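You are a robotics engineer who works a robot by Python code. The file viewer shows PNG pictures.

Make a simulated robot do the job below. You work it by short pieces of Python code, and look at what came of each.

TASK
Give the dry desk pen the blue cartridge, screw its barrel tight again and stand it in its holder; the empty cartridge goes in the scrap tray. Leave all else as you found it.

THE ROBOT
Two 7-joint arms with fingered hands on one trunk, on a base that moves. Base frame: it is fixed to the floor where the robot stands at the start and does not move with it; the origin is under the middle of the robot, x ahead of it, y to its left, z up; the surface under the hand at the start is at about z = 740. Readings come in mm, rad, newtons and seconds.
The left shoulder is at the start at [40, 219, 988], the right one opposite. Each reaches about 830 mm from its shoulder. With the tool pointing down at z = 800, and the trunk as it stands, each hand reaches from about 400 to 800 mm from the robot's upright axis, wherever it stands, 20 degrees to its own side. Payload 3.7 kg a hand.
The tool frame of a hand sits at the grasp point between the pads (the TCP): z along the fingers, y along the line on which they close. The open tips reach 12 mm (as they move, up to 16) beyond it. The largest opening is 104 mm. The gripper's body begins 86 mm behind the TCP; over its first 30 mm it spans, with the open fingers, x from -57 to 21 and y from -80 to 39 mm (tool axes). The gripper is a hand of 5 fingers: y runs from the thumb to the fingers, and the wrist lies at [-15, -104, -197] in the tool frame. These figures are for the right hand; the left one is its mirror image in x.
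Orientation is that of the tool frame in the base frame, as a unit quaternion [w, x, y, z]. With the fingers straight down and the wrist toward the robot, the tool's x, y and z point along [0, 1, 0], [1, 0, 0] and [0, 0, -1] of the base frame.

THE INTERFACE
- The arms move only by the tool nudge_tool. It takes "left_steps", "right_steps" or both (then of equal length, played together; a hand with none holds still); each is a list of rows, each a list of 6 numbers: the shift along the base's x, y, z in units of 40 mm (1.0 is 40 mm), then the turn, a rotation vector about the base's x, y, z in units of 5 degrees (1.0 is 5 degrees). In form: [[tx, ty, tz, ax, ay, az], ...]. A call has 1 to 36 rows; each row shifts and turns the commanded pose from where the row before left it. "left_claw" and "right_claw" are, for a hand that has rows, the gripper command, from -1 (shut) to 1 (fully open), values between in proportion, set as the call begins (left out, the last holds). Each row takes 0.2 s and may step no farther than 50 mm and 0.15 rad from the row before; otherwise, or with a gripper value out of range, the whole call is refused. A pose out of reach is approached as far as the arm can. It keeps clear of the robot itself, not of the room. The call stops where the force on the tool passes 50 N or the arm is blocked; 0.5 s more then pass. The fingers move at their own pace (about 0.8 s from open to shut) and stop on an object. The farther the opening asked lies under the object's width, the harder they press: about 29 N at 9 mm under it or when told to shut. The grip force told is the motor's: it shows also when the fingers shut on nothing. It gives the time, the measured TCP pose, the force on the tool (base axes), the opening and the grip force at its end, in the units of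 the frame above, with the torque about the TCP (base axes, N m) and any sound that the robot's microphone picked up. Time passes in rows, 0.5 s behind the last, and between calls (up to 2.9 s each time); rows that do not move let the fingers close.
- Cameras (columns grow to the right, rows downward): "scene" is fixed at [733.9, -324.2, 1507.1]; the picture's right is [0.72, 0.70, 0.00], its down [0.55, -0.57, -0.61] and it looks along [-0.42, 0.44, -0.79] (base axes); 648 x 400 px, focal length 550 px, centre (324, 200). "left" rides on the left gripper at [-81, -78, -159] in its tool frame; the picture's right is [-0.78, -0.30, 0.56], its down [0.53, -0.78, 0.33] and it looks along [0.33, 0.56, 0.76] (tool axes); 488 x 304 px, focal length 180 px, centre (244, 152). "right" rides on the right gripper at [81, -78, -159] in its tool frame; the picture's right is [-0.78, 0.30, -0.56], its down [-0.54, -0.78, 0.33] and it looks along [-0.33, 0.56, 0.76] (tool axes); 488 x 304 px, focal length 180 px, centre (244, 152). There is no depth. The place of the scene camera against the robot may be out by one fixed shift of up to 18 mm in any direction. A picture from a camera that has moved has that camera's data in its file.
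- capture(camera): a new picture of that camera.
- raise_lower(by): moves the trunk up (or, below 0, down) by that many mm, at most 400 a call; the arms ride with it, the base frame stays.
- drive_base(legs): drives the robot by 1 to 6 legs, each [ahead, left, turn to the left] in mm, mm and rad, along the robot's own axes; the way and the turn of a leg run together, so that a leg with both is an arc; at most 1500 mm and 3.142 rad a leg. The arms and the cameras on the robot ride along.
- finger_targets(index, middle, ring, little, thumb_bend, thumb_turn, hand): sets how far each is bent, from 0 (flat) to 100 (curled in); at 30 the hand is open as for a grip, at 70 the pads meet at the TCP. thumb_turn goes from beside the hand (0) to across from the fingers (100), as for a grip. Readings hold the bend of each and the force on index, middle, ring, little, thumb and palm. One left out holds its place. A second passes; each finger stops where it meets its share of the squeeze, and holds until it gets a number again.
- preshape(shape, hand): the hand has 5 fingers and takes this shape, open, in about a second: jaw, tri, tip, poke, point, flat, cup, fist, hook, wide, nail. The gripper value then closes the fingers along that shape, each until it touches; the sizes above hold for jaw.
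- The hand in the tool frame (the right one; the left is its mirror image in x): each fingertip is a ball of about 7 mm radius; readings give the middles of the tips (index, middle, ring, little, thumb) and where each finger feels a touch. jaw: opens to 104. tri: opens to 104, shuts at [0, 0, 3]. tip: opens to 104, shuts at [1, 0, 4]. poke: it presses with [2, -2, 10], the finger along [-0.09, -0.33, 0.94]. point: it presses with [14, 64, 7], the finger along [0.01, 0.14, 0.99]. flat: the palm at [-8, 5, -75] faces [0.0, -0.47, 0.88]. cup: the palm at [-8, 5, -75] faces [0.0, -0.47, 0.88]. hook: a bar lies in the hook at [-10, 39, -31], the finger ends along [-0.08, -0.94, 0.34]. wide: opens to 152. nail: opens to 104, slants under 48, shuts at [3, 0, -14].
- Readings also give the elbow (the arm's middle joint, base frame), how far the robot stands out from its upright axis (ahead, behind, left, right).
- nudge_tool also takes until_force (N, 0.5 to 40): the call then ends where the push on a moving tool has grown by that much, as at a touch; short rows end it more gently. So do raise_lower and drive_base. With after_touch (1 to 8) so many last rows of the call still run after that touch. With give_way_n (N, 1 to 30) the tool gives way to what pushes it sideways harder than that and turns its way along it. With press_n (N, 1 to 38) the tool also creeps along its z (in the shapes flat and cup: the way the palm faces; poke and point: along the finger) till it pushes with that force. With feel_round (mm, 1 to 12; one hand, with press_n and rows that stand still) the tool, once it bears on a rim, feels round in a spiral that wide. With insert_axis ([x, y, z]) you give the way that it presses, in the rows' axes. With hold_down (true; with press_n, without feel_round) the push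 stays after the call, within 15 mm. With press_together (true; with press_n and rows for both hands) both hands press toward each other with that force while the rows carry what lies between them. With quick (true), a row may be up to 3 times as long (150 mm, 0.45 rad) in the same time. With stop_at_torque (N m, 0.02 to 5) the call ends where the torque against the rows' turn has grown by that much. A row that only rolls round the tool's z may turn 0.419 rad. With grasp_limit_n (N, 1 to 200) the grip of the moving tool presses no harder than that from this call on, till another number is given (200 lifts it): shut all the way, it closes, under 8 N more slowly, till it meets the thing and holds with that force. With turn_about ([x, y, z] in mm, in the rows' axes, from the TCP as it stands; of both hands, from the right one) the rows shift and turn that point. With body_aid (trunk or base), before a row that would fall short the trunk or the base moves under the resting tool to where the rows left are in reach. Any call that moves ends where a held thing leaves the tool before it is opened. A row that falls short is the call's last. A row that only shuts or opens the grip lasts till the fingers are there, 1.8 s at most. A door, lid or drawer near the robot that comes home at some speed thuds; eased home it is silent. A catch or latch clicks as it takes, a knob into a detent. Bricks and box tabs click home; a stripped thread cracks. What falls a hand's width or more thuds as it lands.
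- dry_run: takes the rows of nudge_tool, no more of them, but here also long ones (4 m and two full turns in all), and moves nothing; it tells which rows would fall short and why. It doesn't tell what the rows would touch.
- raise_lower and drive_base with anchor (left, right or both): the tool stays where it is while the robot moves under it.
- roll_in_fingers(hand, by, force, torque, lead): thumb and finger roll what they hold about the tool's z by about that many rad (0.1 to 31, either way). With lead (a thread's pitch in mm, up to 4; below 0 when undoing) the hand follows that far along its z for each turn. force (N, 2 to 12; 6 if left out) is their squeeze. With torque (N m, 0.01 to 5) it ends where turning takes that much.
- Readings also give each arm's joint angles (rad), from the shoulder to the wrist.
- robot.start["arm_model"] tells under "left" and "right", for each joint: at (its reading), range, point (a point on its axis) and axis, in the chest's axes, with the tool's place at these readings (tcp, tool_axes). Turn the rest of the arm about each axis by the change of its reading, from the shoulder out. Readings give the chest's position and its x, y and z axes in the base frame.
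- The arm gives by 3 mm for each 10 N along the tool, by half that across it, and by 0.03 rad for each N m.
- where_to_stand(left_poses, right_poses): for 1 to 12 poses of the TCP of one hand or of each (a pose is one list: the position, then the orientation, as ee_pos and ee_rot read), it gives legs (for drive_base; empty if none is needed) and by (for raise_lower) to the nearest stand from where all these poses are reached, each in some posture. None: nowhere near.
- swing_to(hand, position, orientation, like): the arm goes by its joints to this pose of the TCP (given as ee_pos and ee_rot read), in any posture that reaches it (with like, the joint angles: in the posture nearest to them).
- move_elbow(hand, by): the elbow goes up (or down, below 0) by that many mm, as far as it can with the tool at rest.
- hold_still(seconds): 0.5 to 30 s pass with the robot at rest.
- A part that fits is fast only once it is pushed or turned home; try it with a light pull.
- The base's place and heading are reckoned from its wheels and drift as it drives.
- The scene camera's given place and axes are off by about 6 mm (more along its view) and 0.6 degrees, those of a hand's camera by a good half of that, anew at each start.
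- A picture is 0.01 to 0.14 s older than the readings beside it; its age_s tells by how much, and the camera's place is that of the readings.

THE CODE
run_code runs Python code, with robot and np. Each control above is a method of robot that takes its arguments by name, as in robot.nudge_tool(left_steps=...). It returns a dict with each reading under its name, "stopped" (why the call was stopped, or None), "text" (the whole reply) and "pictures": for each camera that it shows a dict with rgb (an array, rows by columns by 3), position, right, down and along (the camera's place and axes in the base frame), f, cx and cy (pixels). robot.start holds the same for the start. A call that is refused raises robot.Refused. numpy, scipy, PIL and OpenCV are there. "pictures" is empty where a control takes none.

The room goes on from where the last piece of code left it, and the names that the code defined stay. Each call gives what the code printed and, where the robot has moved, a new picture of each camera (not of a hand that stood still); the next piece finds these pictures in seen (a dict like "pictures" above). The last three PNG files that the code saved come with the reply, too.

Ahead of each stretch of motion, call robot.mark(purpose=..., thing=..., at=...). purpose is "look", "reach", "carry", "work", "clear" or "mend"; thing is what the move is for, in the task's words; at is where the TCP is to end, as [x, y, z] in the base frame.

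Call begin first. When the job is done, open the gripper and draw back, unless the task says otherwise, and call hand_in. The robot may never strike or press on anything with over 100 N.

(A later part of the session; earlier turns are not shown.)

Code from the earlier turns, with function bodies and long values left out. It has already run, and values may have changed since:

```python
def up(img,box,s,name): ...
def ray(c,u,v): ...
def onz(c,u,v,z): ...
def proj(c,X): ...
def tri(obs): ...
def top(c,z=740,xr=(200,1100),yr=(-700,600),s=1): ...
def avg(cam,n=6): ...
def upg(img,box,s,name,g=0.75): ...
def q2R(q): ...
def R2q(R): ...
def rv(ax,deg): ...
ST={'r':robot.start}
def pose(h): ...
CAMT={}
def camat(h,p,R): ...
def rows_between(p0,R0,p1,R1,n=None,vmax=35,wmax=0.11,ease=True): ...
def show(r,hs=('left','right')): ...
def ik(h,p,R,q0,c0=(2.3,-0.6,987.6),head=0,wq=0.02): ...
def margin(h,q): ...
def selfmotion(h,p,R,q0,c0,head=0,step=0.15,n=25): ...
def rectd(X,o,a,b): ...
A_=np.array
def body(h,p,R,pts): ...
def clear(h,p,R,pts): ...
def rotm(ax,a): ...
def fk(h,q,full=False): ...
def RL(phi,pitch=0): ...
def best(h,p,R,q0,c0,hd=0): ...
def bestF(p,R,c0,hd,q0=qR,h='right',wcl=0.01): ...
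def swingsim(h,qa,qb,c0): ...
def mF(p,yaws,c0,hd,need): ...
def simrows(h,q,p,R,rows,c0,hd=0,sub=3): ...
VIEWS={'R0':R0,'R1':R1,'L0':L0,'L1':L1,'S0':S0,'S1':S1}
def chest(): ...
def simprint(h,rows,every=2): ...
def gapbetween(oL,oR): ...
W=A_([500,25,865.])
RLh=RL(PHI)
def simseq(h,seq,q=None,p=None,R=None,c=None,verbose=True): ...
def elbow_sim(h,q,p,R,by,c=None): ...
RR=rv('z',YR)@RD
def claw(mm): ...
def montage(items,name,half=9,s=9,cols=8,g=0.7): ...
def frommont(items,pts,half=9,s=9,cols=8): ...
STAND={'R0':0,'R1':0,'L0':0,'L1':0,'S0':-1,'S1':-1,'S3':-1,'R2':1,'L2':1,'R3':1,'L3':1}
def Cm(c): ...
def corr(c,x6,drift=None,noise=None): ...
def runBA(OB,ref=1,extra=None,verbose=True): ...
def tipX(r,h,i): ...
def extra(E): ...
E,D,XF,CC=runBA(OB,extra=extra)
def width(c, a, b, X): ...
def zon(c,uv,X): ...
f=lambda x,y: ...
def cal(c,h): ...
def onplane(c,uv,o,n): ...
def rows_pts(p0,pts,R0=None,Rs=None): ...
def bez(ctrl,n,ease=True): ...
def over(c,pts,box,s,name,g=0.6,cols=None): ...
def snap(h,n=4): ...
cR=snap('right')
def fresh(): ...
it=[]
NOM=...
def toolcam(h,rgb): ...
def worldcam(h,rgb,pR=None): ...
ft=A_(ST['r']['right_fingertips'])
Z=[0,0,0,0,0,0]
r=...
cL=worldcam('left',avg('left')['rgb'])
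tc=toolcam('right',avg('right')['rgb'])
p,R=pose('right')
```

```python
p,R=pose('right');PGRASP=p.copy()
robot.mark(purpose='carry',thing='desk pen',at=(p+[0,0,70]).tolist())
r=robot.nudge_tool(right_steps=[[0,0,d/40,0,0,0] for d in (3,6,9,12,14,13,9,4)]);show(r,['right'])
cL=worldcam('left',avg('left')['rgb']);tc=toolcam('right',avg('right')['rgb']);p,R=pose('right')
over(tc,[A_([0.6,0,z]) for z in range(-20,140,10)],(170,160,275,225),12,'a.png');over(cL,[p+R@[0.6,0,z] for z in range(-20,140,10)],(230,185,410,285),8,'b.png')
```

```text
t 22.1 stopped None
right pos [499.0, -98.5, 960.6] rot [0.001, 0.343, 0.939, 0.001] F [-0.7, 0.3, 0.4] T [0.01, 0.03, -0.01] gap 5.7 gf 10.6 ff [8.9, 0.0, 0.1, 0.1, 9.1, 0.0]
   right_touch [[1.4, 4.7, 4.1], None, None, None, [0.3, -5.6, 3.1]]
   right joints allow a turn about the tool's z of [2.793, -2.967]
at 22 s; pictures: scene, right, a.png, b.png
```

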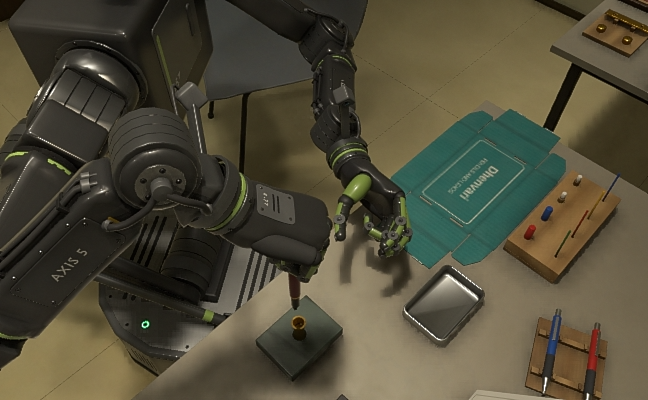

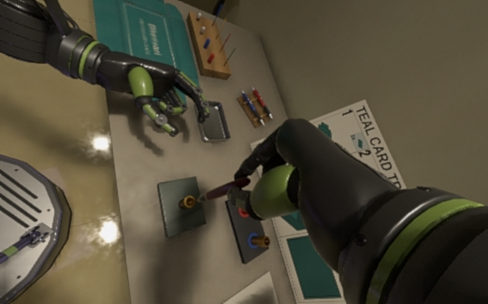

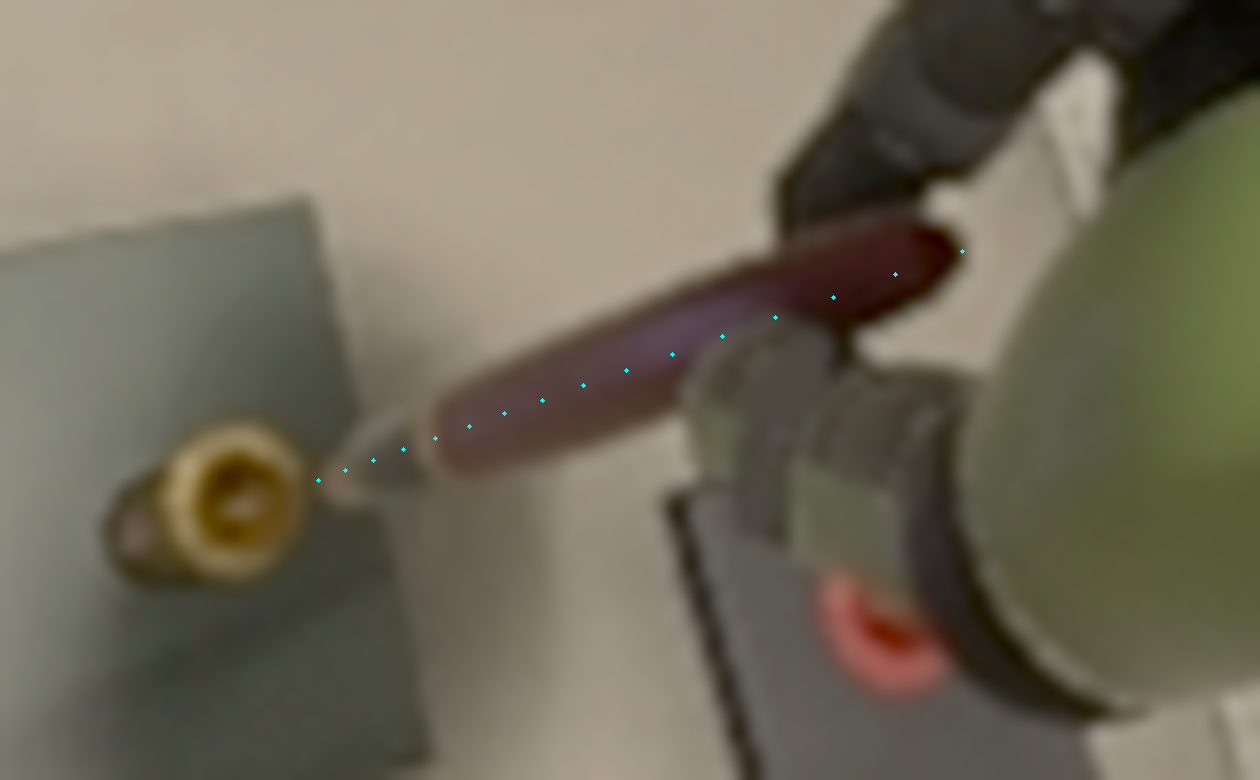

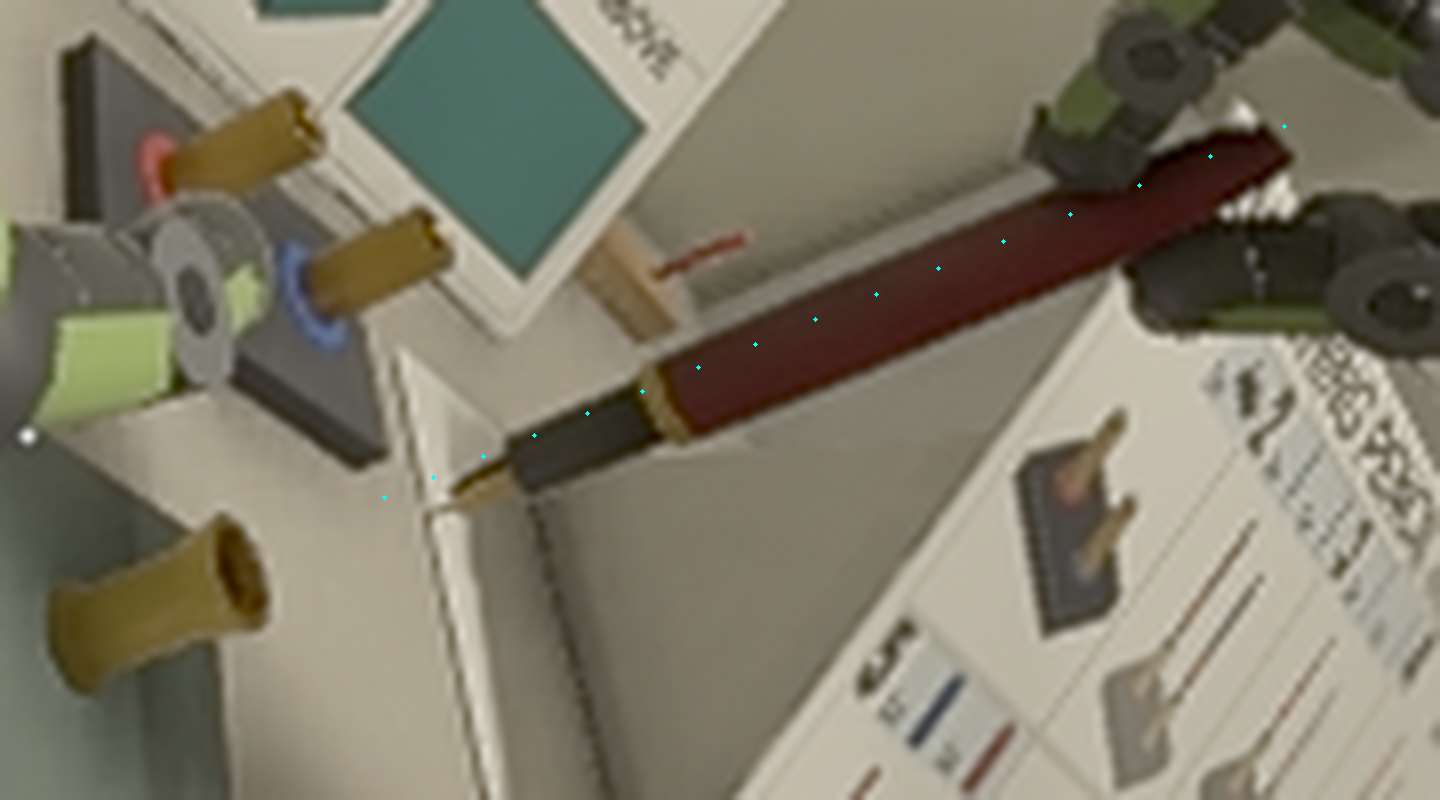

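```python
pL,RLm=pose('left');print(pL)
p,R=pose('right')
SEC=(pL+W)/2+RLh@[0,0,3.5]
tg=SEC+[0,0,92.5]-RR@[0.8,-0.5,0]
pts=bez([p,tg+RLh@[0,0,45],tg],7)
robot.mark(purpose='carry',thing='desk pen',at=tg.tolist())
r=robot.nudge_tool(right_steps=rows_pts(p,pts));show(r);print(tg,r['right_joint angles'],r['right_elbow'],r['left_fingertips'])
def both(name='',zs=range(-20,130,10)):
    global iL,iR,iS
    iL=avg('left')['rgb'];iR=avg('right')['rgb'];iS=avg('scene',3)
    pL,RL_=pose('left');pR,RR_=pose('right')
    return pL,RL_,pR,RR_
pL,RL_,pR,RR_=both()
tl=toolcam('left',iL);tr=toolcam('right',iR)
ftL=A_(r['left_fingertips'])
axL=[A_([x,0,3.5]) for x in range(-100,40,10)]
over(tl,axL+[ftL[0],ftL[1],ftL[4]],(205,125,345,235),9,'a.png')
over(worldcam('right',iR),[pL+RL_@a for a in axL+[ftL[0],ftL[1],ftL[4]]],(160,160,270,240),11,'b.png')
over(cal(iS,'scene'),[pL+RL_@a for a in axL+[ftL[0],ftL[1],ftL[4]]],(320,170,430,270),10,'c.png')
```

```text
[498.5  25.1 866.6]
t 24.1 stopped None
left pos [498.8, 25.1, 866.5] rot [0.596, 0.378, 0.597, -0.381] F [0.7, 0.0, -0.2] T [-0.03, -0.01, -0.02] gap 45.5 gf 0.1 ff [0.0, 0.0, 0.0, 0.0, 0.1, 0.0]
right pos [499.8, 24.0, 957.5] rot [0.0, 0.343, 0.939, 0.0] F [0.1, 1.1, -0.1] T [-0.02, -0.04, -0.01] gap 6.0 gf 10.6 ff [9.4, 0.1, 0.0, 0.0, 9.5, 0.0]
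   right_touch [[0.5, 5.2, 3.5], None, None, None, [0.2, -6.0, 3.3]]
   right joints allow a turn about the tool's z of [1.92, -2.618]
[501.66339328  21.74671488 958.3       ] [-0.824, 1.899, 1.34, 2.093, 1.641, -1.339, 0.625] [406.2, -340.2, 1065.6] [[-8.5, 29.5, 4.5], [9.1, 28.8, 3.9], [24.8, -7.1, -54.8], [35.9, -9.6, -62.0], [0.0, -30.5, 3.0]]
at 24 s; pictures: scene, right, a.png, b.png, c.png
```

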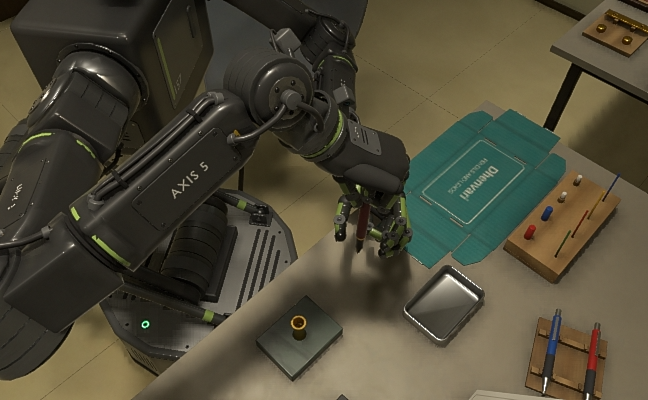

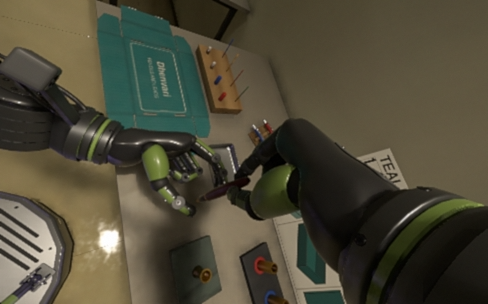

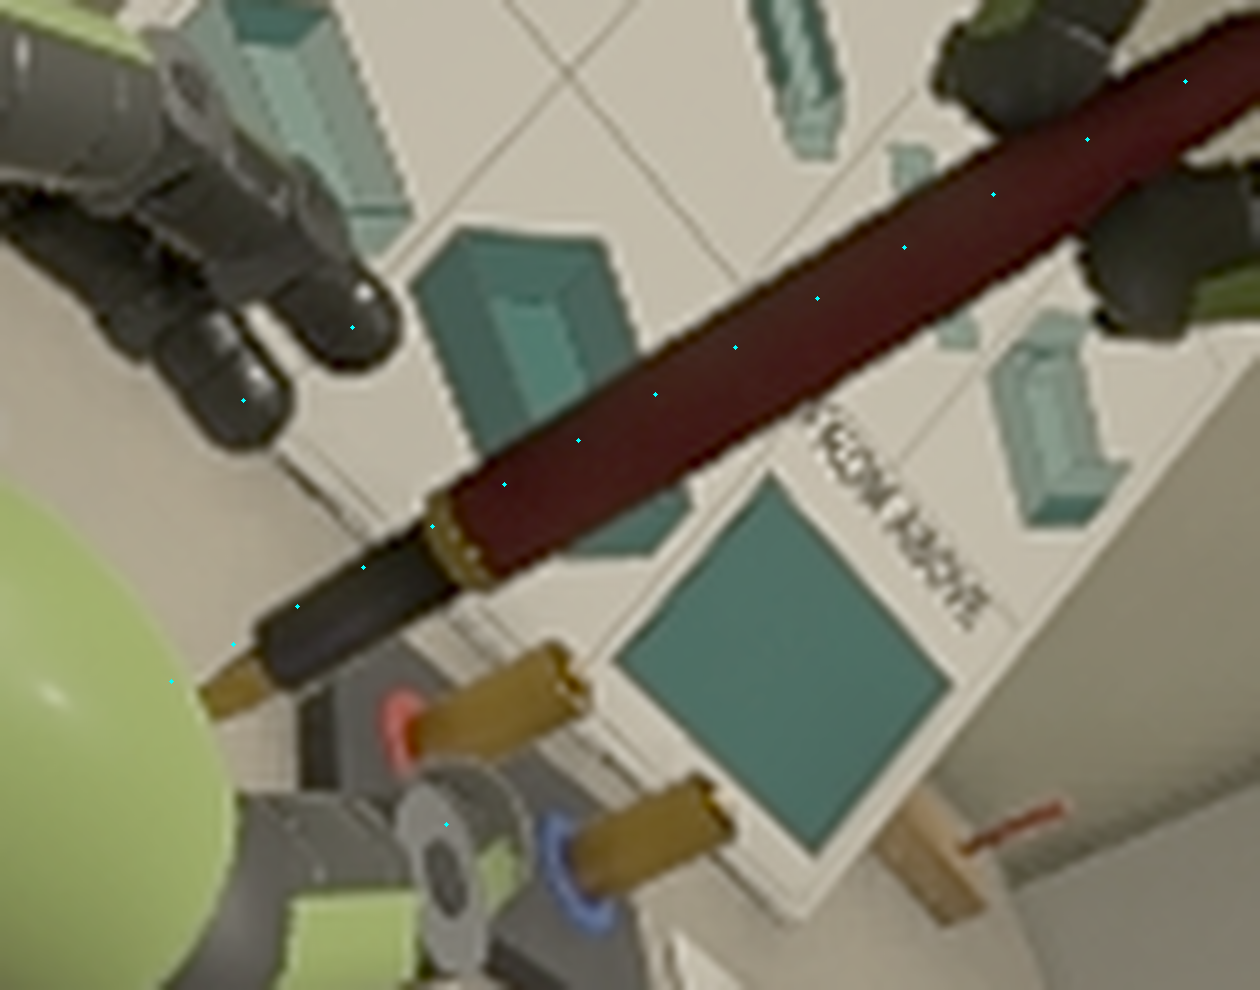

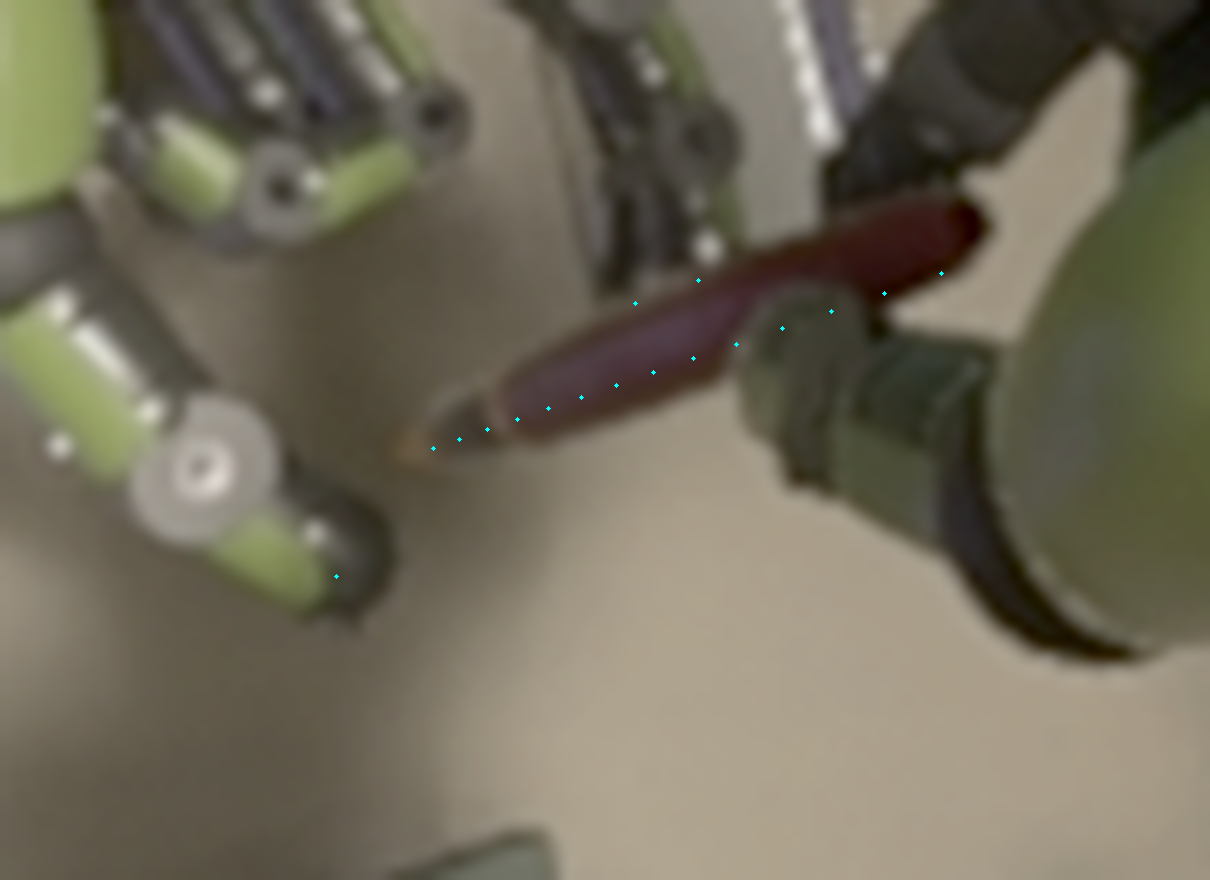

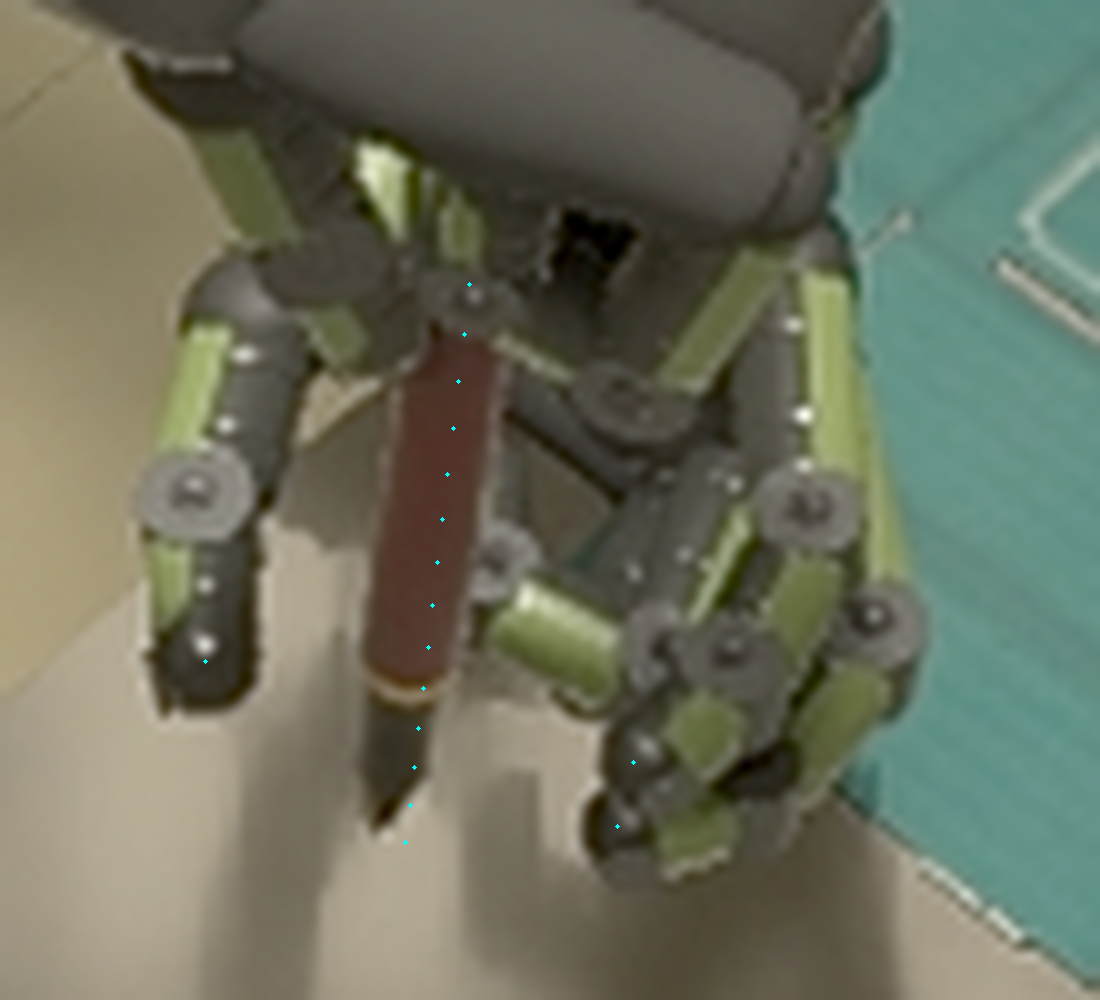

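```python
d=RLh@[0,2.4,0.5]+[0,0,2.3]
robot.mark(purpose='reach',thing="desk pen's section",at=W.tolist())
r=robot.nudge_tool(right_steps=[list(d/80)+[0,0,0]]*2,left_steps=[Z,Z],left_claw=claw(20));show(r);print(r['left_fingertips'])
def look3(axL=None,boxL=(215,140,305,220),boxR=(170,165,250,225),boxS=(325,195,405,265)):
    pL,RL_,pR,RR_=both();ftL=A_(ST['r']['left_fingertips'])
    axL=axL if axL is not None else [A_([x,0,3.5]) for x in range(-100,40,10)]
    pts=list(axL)+[ftL[0],ftL[1],ftL[4]]
    over(toolcam('left',iL),pts,boxL,13,'a.png')
    over(worldcam('right',iR),[pL+RL_@a for a in pts],boxR,14,'b.png')
    over(cal(iS,'scene'),[pL+RL_@a for a in pts],boxS,13,'c.png')
look3()
```

```text
t 25.4 stopped None
left pos [498.8, 25.3, 866.4] rot [0.596, 0.378, 0.597, -0.381] F [0.0, -0.4, 0.1] T [0.01, -0.02, -0.01] gap 20.5 gf 0.1 ff [0.0, 0.0, 0.1, 0.1, 0.1, 0.0]
right pos [501.3, 22.3, 960.5] rot [0.0, 0.343, 0.939, 0.0] F [-0.4, 0.1, 0.6] T [0.01, -0.01, -0.03] gap 6.0 gf 10.2 ff [9.3, 0.1, 0.0, 0.0, 9.4, 0.0]
   right_touch [[0.8, 6.0, 3.9], None, None, None, [0.2, -5.9, 3.6]]
   left joints allow a turn about the tool's z of [0.698, -2.967]
   right joints allow a turn about the tool's z of [1.92, -2.618]
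[[-8.0, 17.0, 4.6], [8.7, 16.9, 3.9], [24.8, -7.1, -54.8], [36.8, -7.4, -62.1], [0.2, -17.9, 2.3]]
at 25 s; pictures: scene, right, left, a.png, b.png, c.png
```

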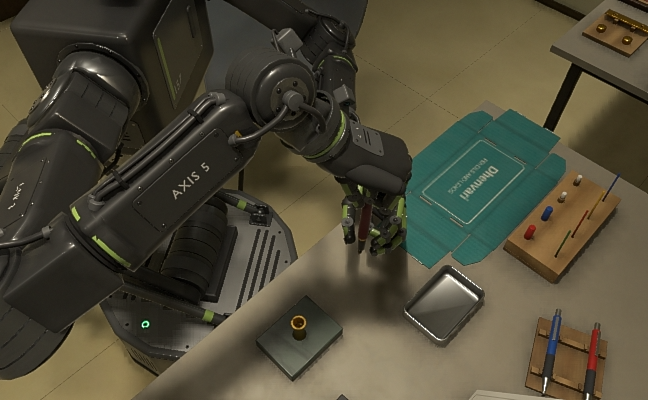

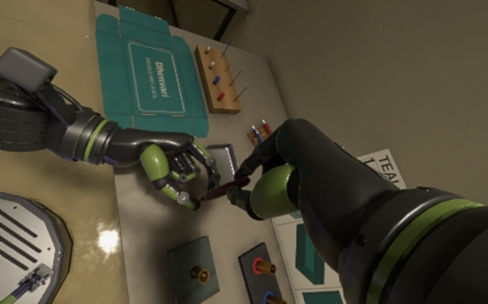

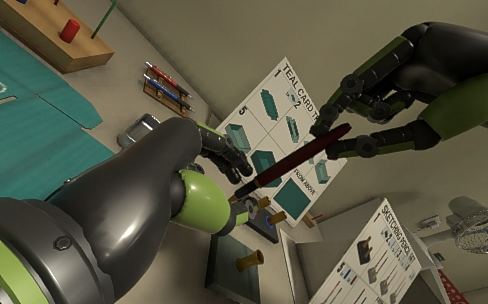

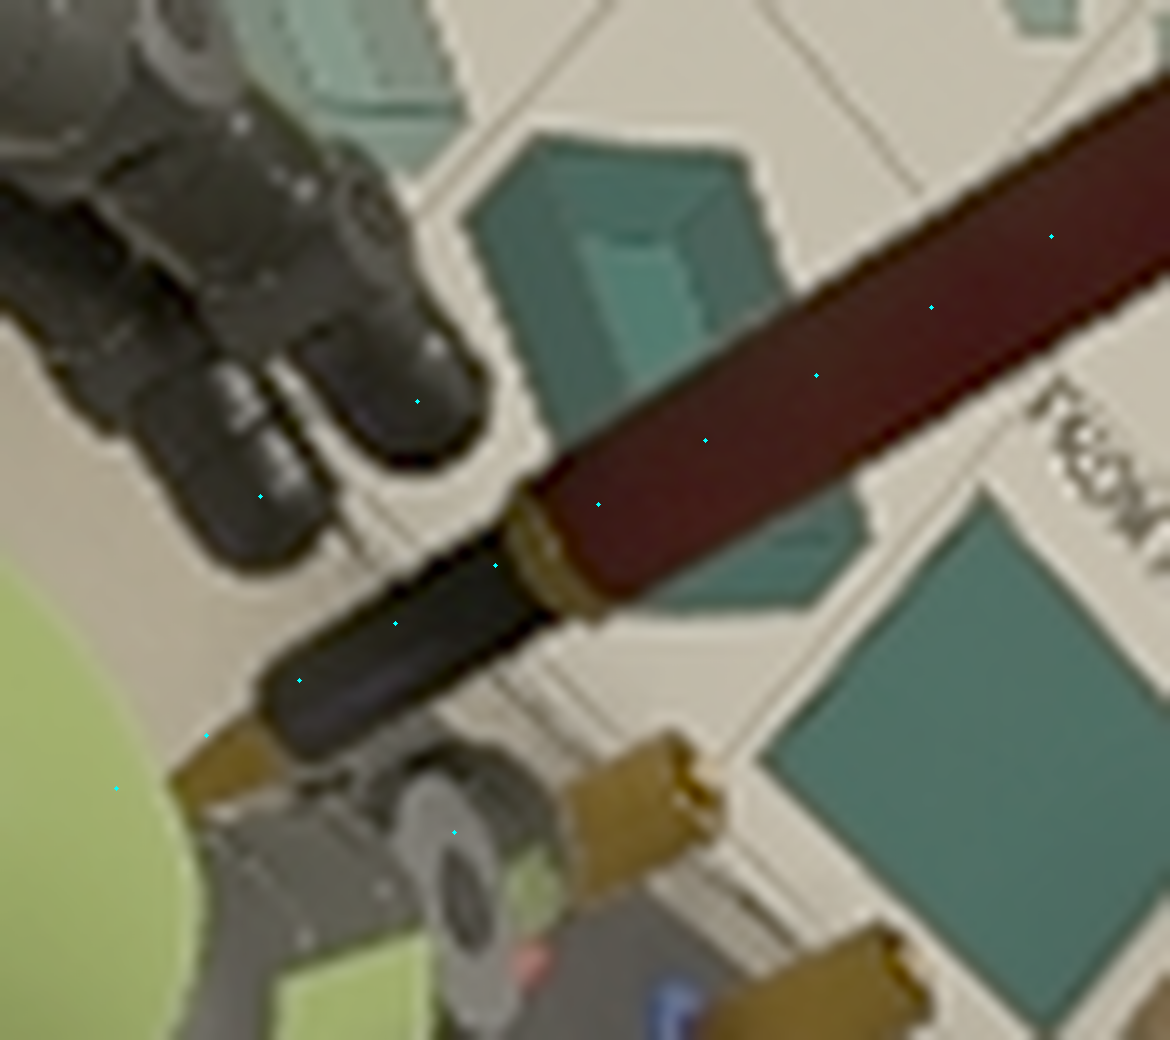

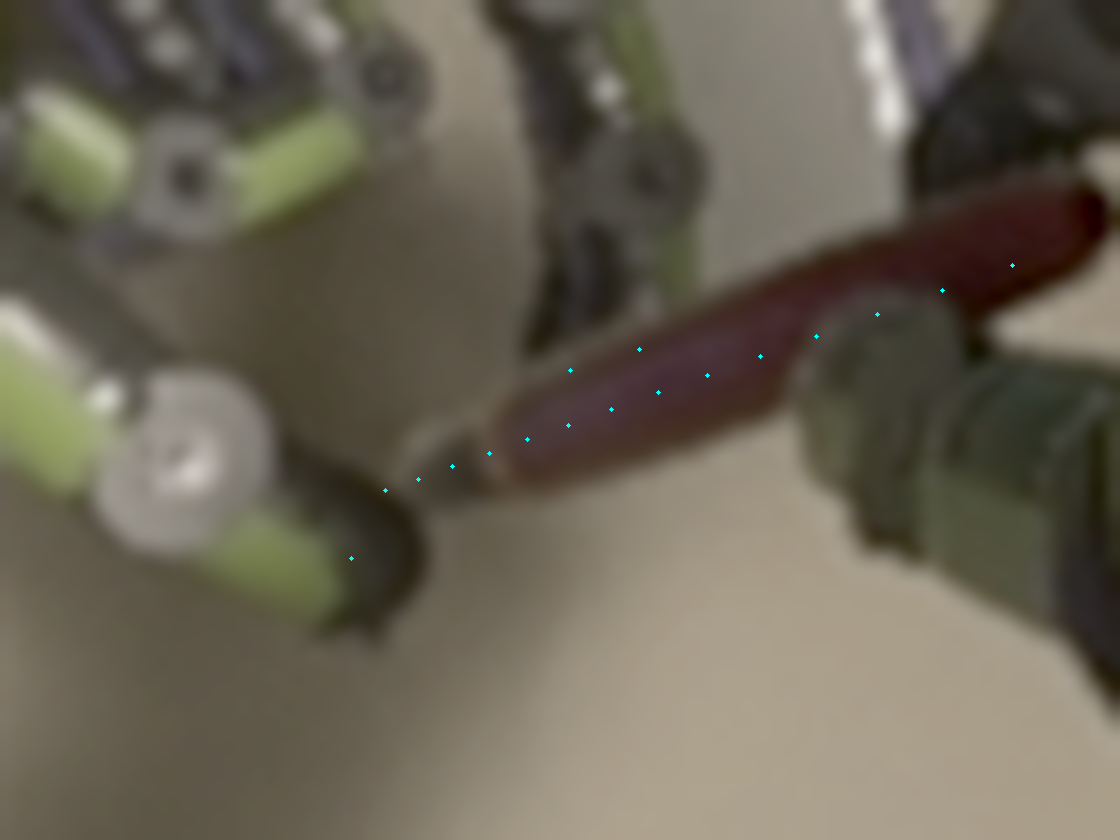

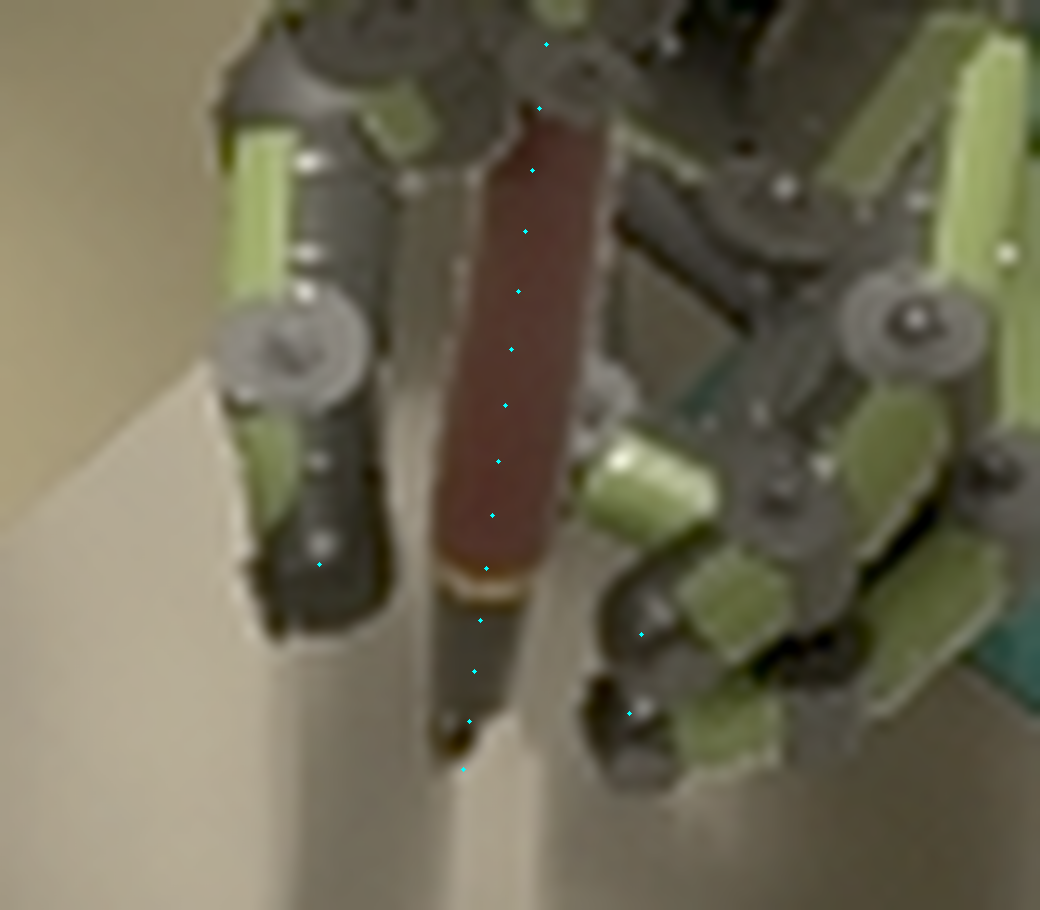

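```python
r=robot.nudge_tool(left_steps=[Z,Z],left_claw=-1,grasp_limit_n=28);show(r);print(r['left_fingertips'],r['right_fingertips'])
look3()
```

```text
t 26.7 stopped None
left pos [498.6, 25.1, 867.0] rot [0.596, 0.379, 0.597, -0.381] F [-0.7, 0.0, 1.1] T [0.02, 0.01, 0.04] gap 4.8 gf 27.8 ff [11.8, 11.8, 0.0, 0.1, 24.4, 0.0]
right pos [501.5, 22.3, 960.0] rot [0.0, 0.343, 0.939, 0.0] F [-0.6, 0.8, -1.1] T [-0.02, -0.03, -0.03] gap 6.0 gf 9.8 ff [9.3, 0.0, 0.1, 0.0, 9.2, 0.0]
   left_mean force [-0.27, -0.27, 0.23]
   left_touch [[-8.4, 5.2, 4.3], [11.9, 4.6, 4.9], None, None, [0.8, -6.8, 3.9]]
   right_mean force [-0.02, 0.26, -0.39]
   right_touch [[1.0, 5.7, 3.8], None, None, None, [0.9, -6.2, 3.1]]
   left joints allow a turn about the tool's z of [0.698, -2.967]
[[-8.8, 9.0, 3.0], [12.2, 7.9, 4.0], [25.5, -7.0, -57.1], [36.4, -7.5, -64.0], [1.3, -10.1, 3.4]] [[1.7, 10.4, 3.2], [-8.0, -1.9, -57.5], [-24.7, -3.6, -66.4], [-37.0, -5.0, -69.2], [0.7, -11.4, 3.5]]
at 27 s; pictures: scene, left, a.png, b.png, c.png
```

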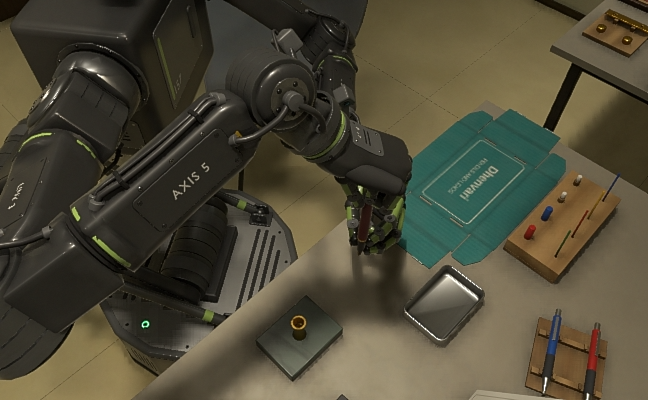

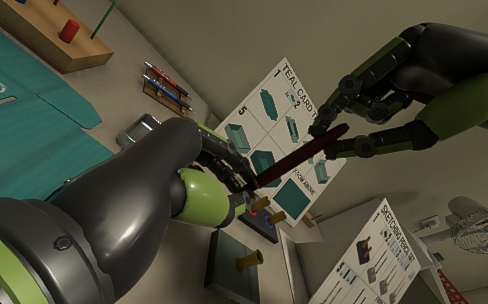

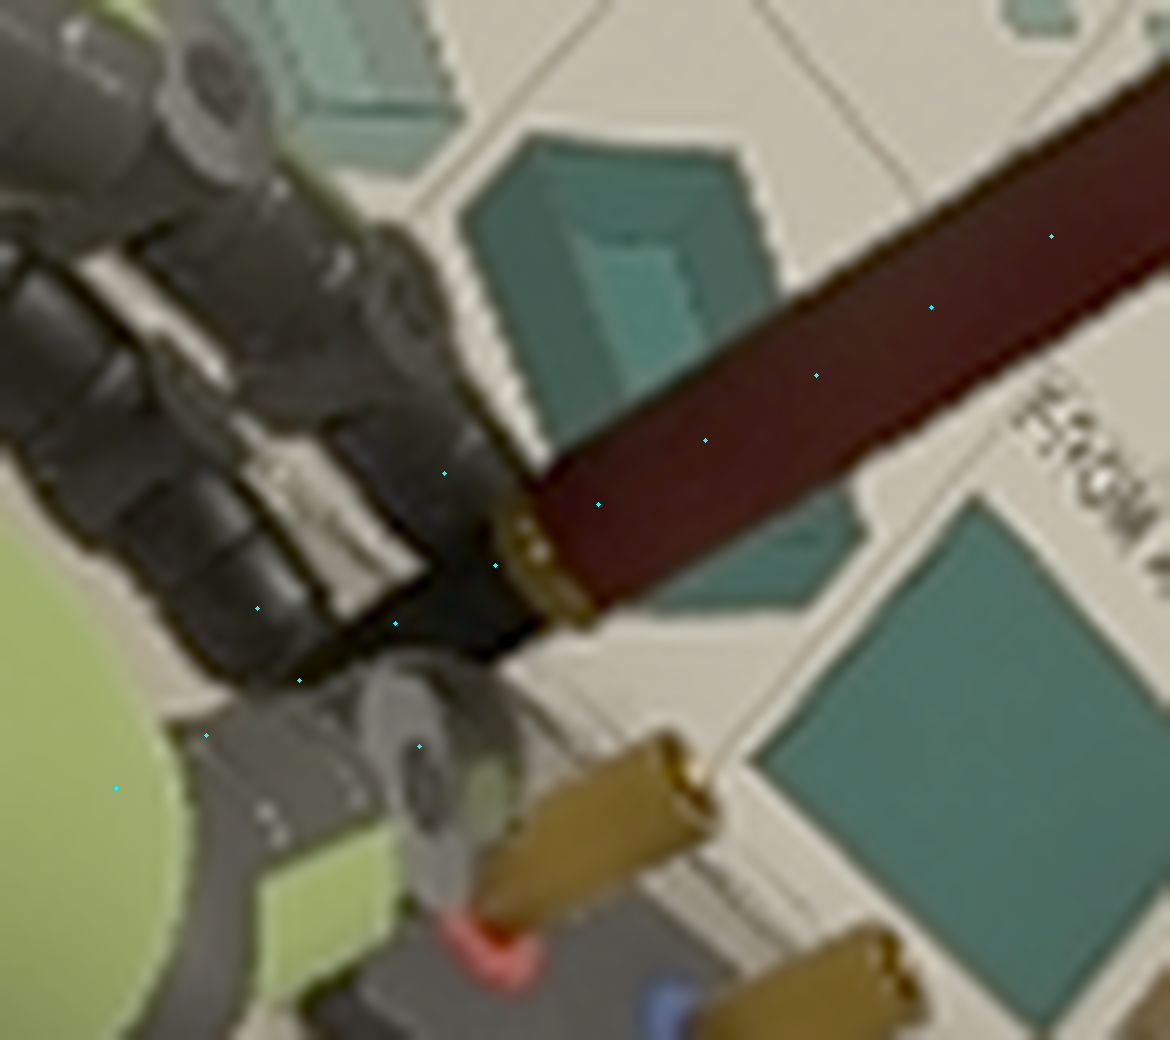

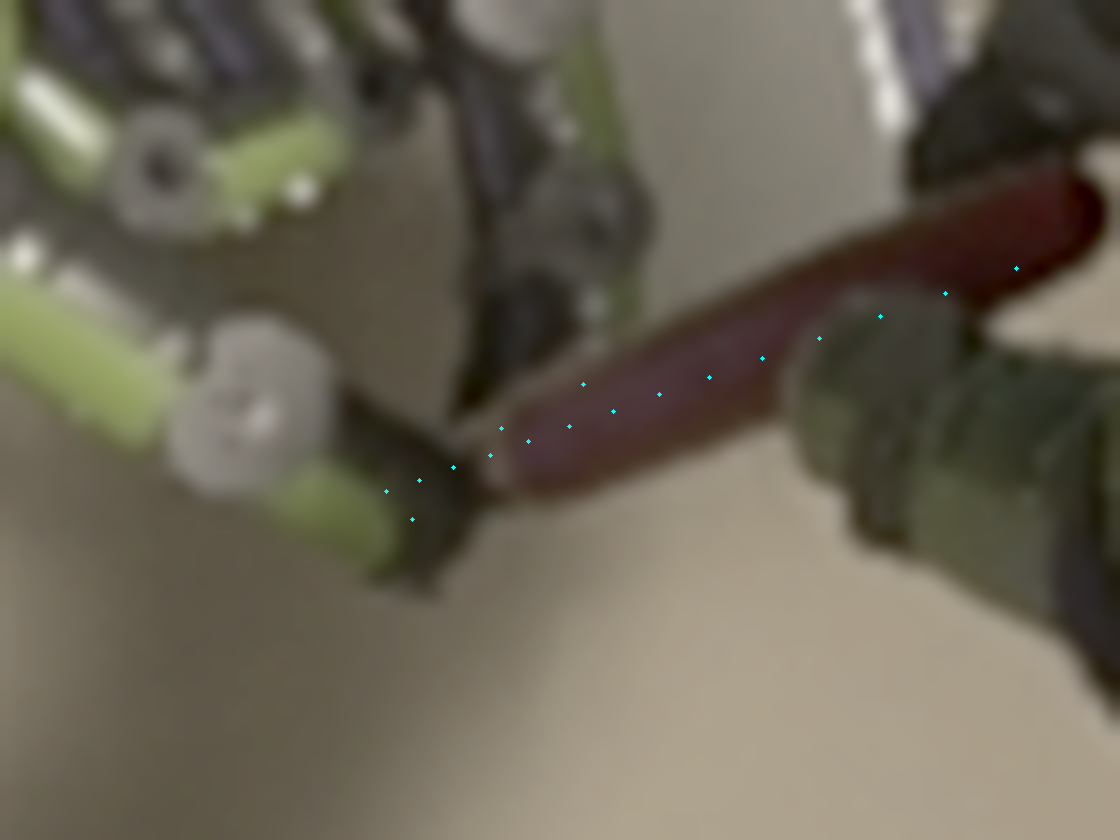

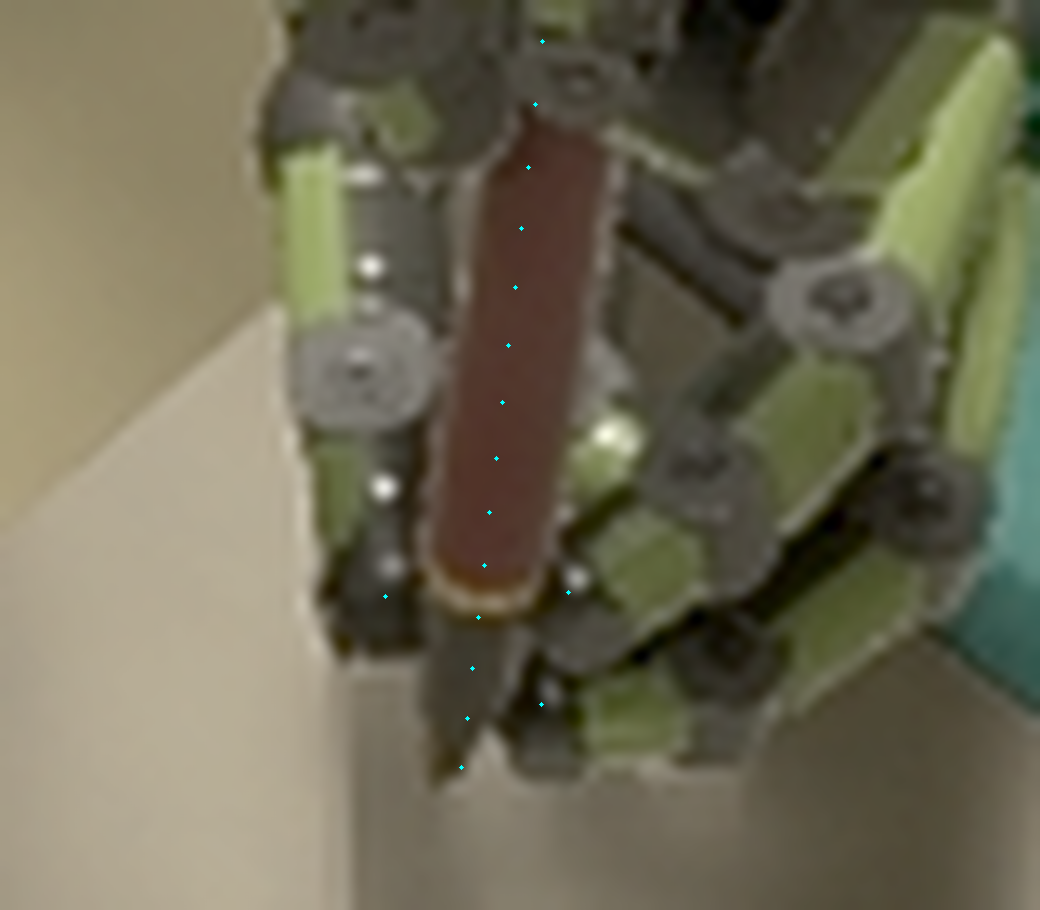

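```python
p,R=pose('right');PSCREW=p.copy()
robot.mark(purpose='work',thing="pen's barrel",at=p.tolist())
r=robot.roll_in_fingers(hand='right',by=-3.2,force=9,lead=-1.2);print(r['text']);ST['r']=r
look3()
```

```text
time_s: 42.3
left_ee_pos: [498.9, 25.4, 866.4]
left_ee_rot: [0.596, 0.378, 0.597, -0.381]
left_contact_force: [0.7, 0.1, -0.5]
left_torque: [-0.01, -0.02, -0.05]
left_finger_gap: 0.0
left_finger_force: 25.9
left_shape: tri
left_bend: [72.0, 75.0, 100.0, 100.0, 74.0, 100.0]
left_finger forces: [0.0, 0.1, 0.1, 0.0, 0.0, 0.0]
left_fingertips: [[-4.4, 2.6, 1.9], [10.3, -8.6, -4.3], [25.9, -3.7, -65.7], [36.6, -6.2, -71.1], [1.9, 11.7, -3.9]]
left_joint angles: [0.937, 0.091, -1.319, 1.682, -0.073, -0.393, 2.559]
left_elbow: [107.4, 360.4, 800.2]
right_ee_pos: [501.8, 23.3, 964.5]
right_ee_rot: [-0.005, 0.717, -0.697, 0.004]
right_contact_force: [-0.6, 0.6, 0.3]
right_torque: [0.0, -0.04, 0.0]
right_finger_gap: 8.3
right_finger_force: 8.8
right_shape: tip
right_bend: [67.0, 100.0, 100.0, 100.0, 67.0, 100.0]
right_finger forces: [7.3, 0.1, 0.0, 0.0, 7.6, 0.1]
right_fingertips: [[1.7, 10.4, 3.2], [-8.5, -2.3, -59.2], [-25.2, -4.0, -64.7], [-37.7, -6.1, -69.7], [0.3, -9.7, 2.5]]
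right_touch: [[-1.3, 6.1, 4.1], -, -, -, [-0.9, -5.6, 4.4]]
right_joint angles: [-0.972, 2.384, 1.154, 1.265, 2.562, -1.995, -1.93]
right_elbow: [447.5, -204.3, 1114.6]
trunk travel left (down, up): [-223.0, 249.0]
robot x, y, heading: [1.2, -4.0, 0.62]
stands out: [576.0, 428.0, 284.0, 499.0]
chest position: [2.5, -1.3, 983.5]
chest axes: [[0.8136, 0.5814, -0.0016], [-0.5814, 0.8136, 0.0017], [0.0023, -0.0004, 1.0]]
fingers rolled: -2.286
strokes: 3
stopped: it has come off its thread and is still held
at 42 s; pictures: scene, right, left, a.png, b.png, c.png
```

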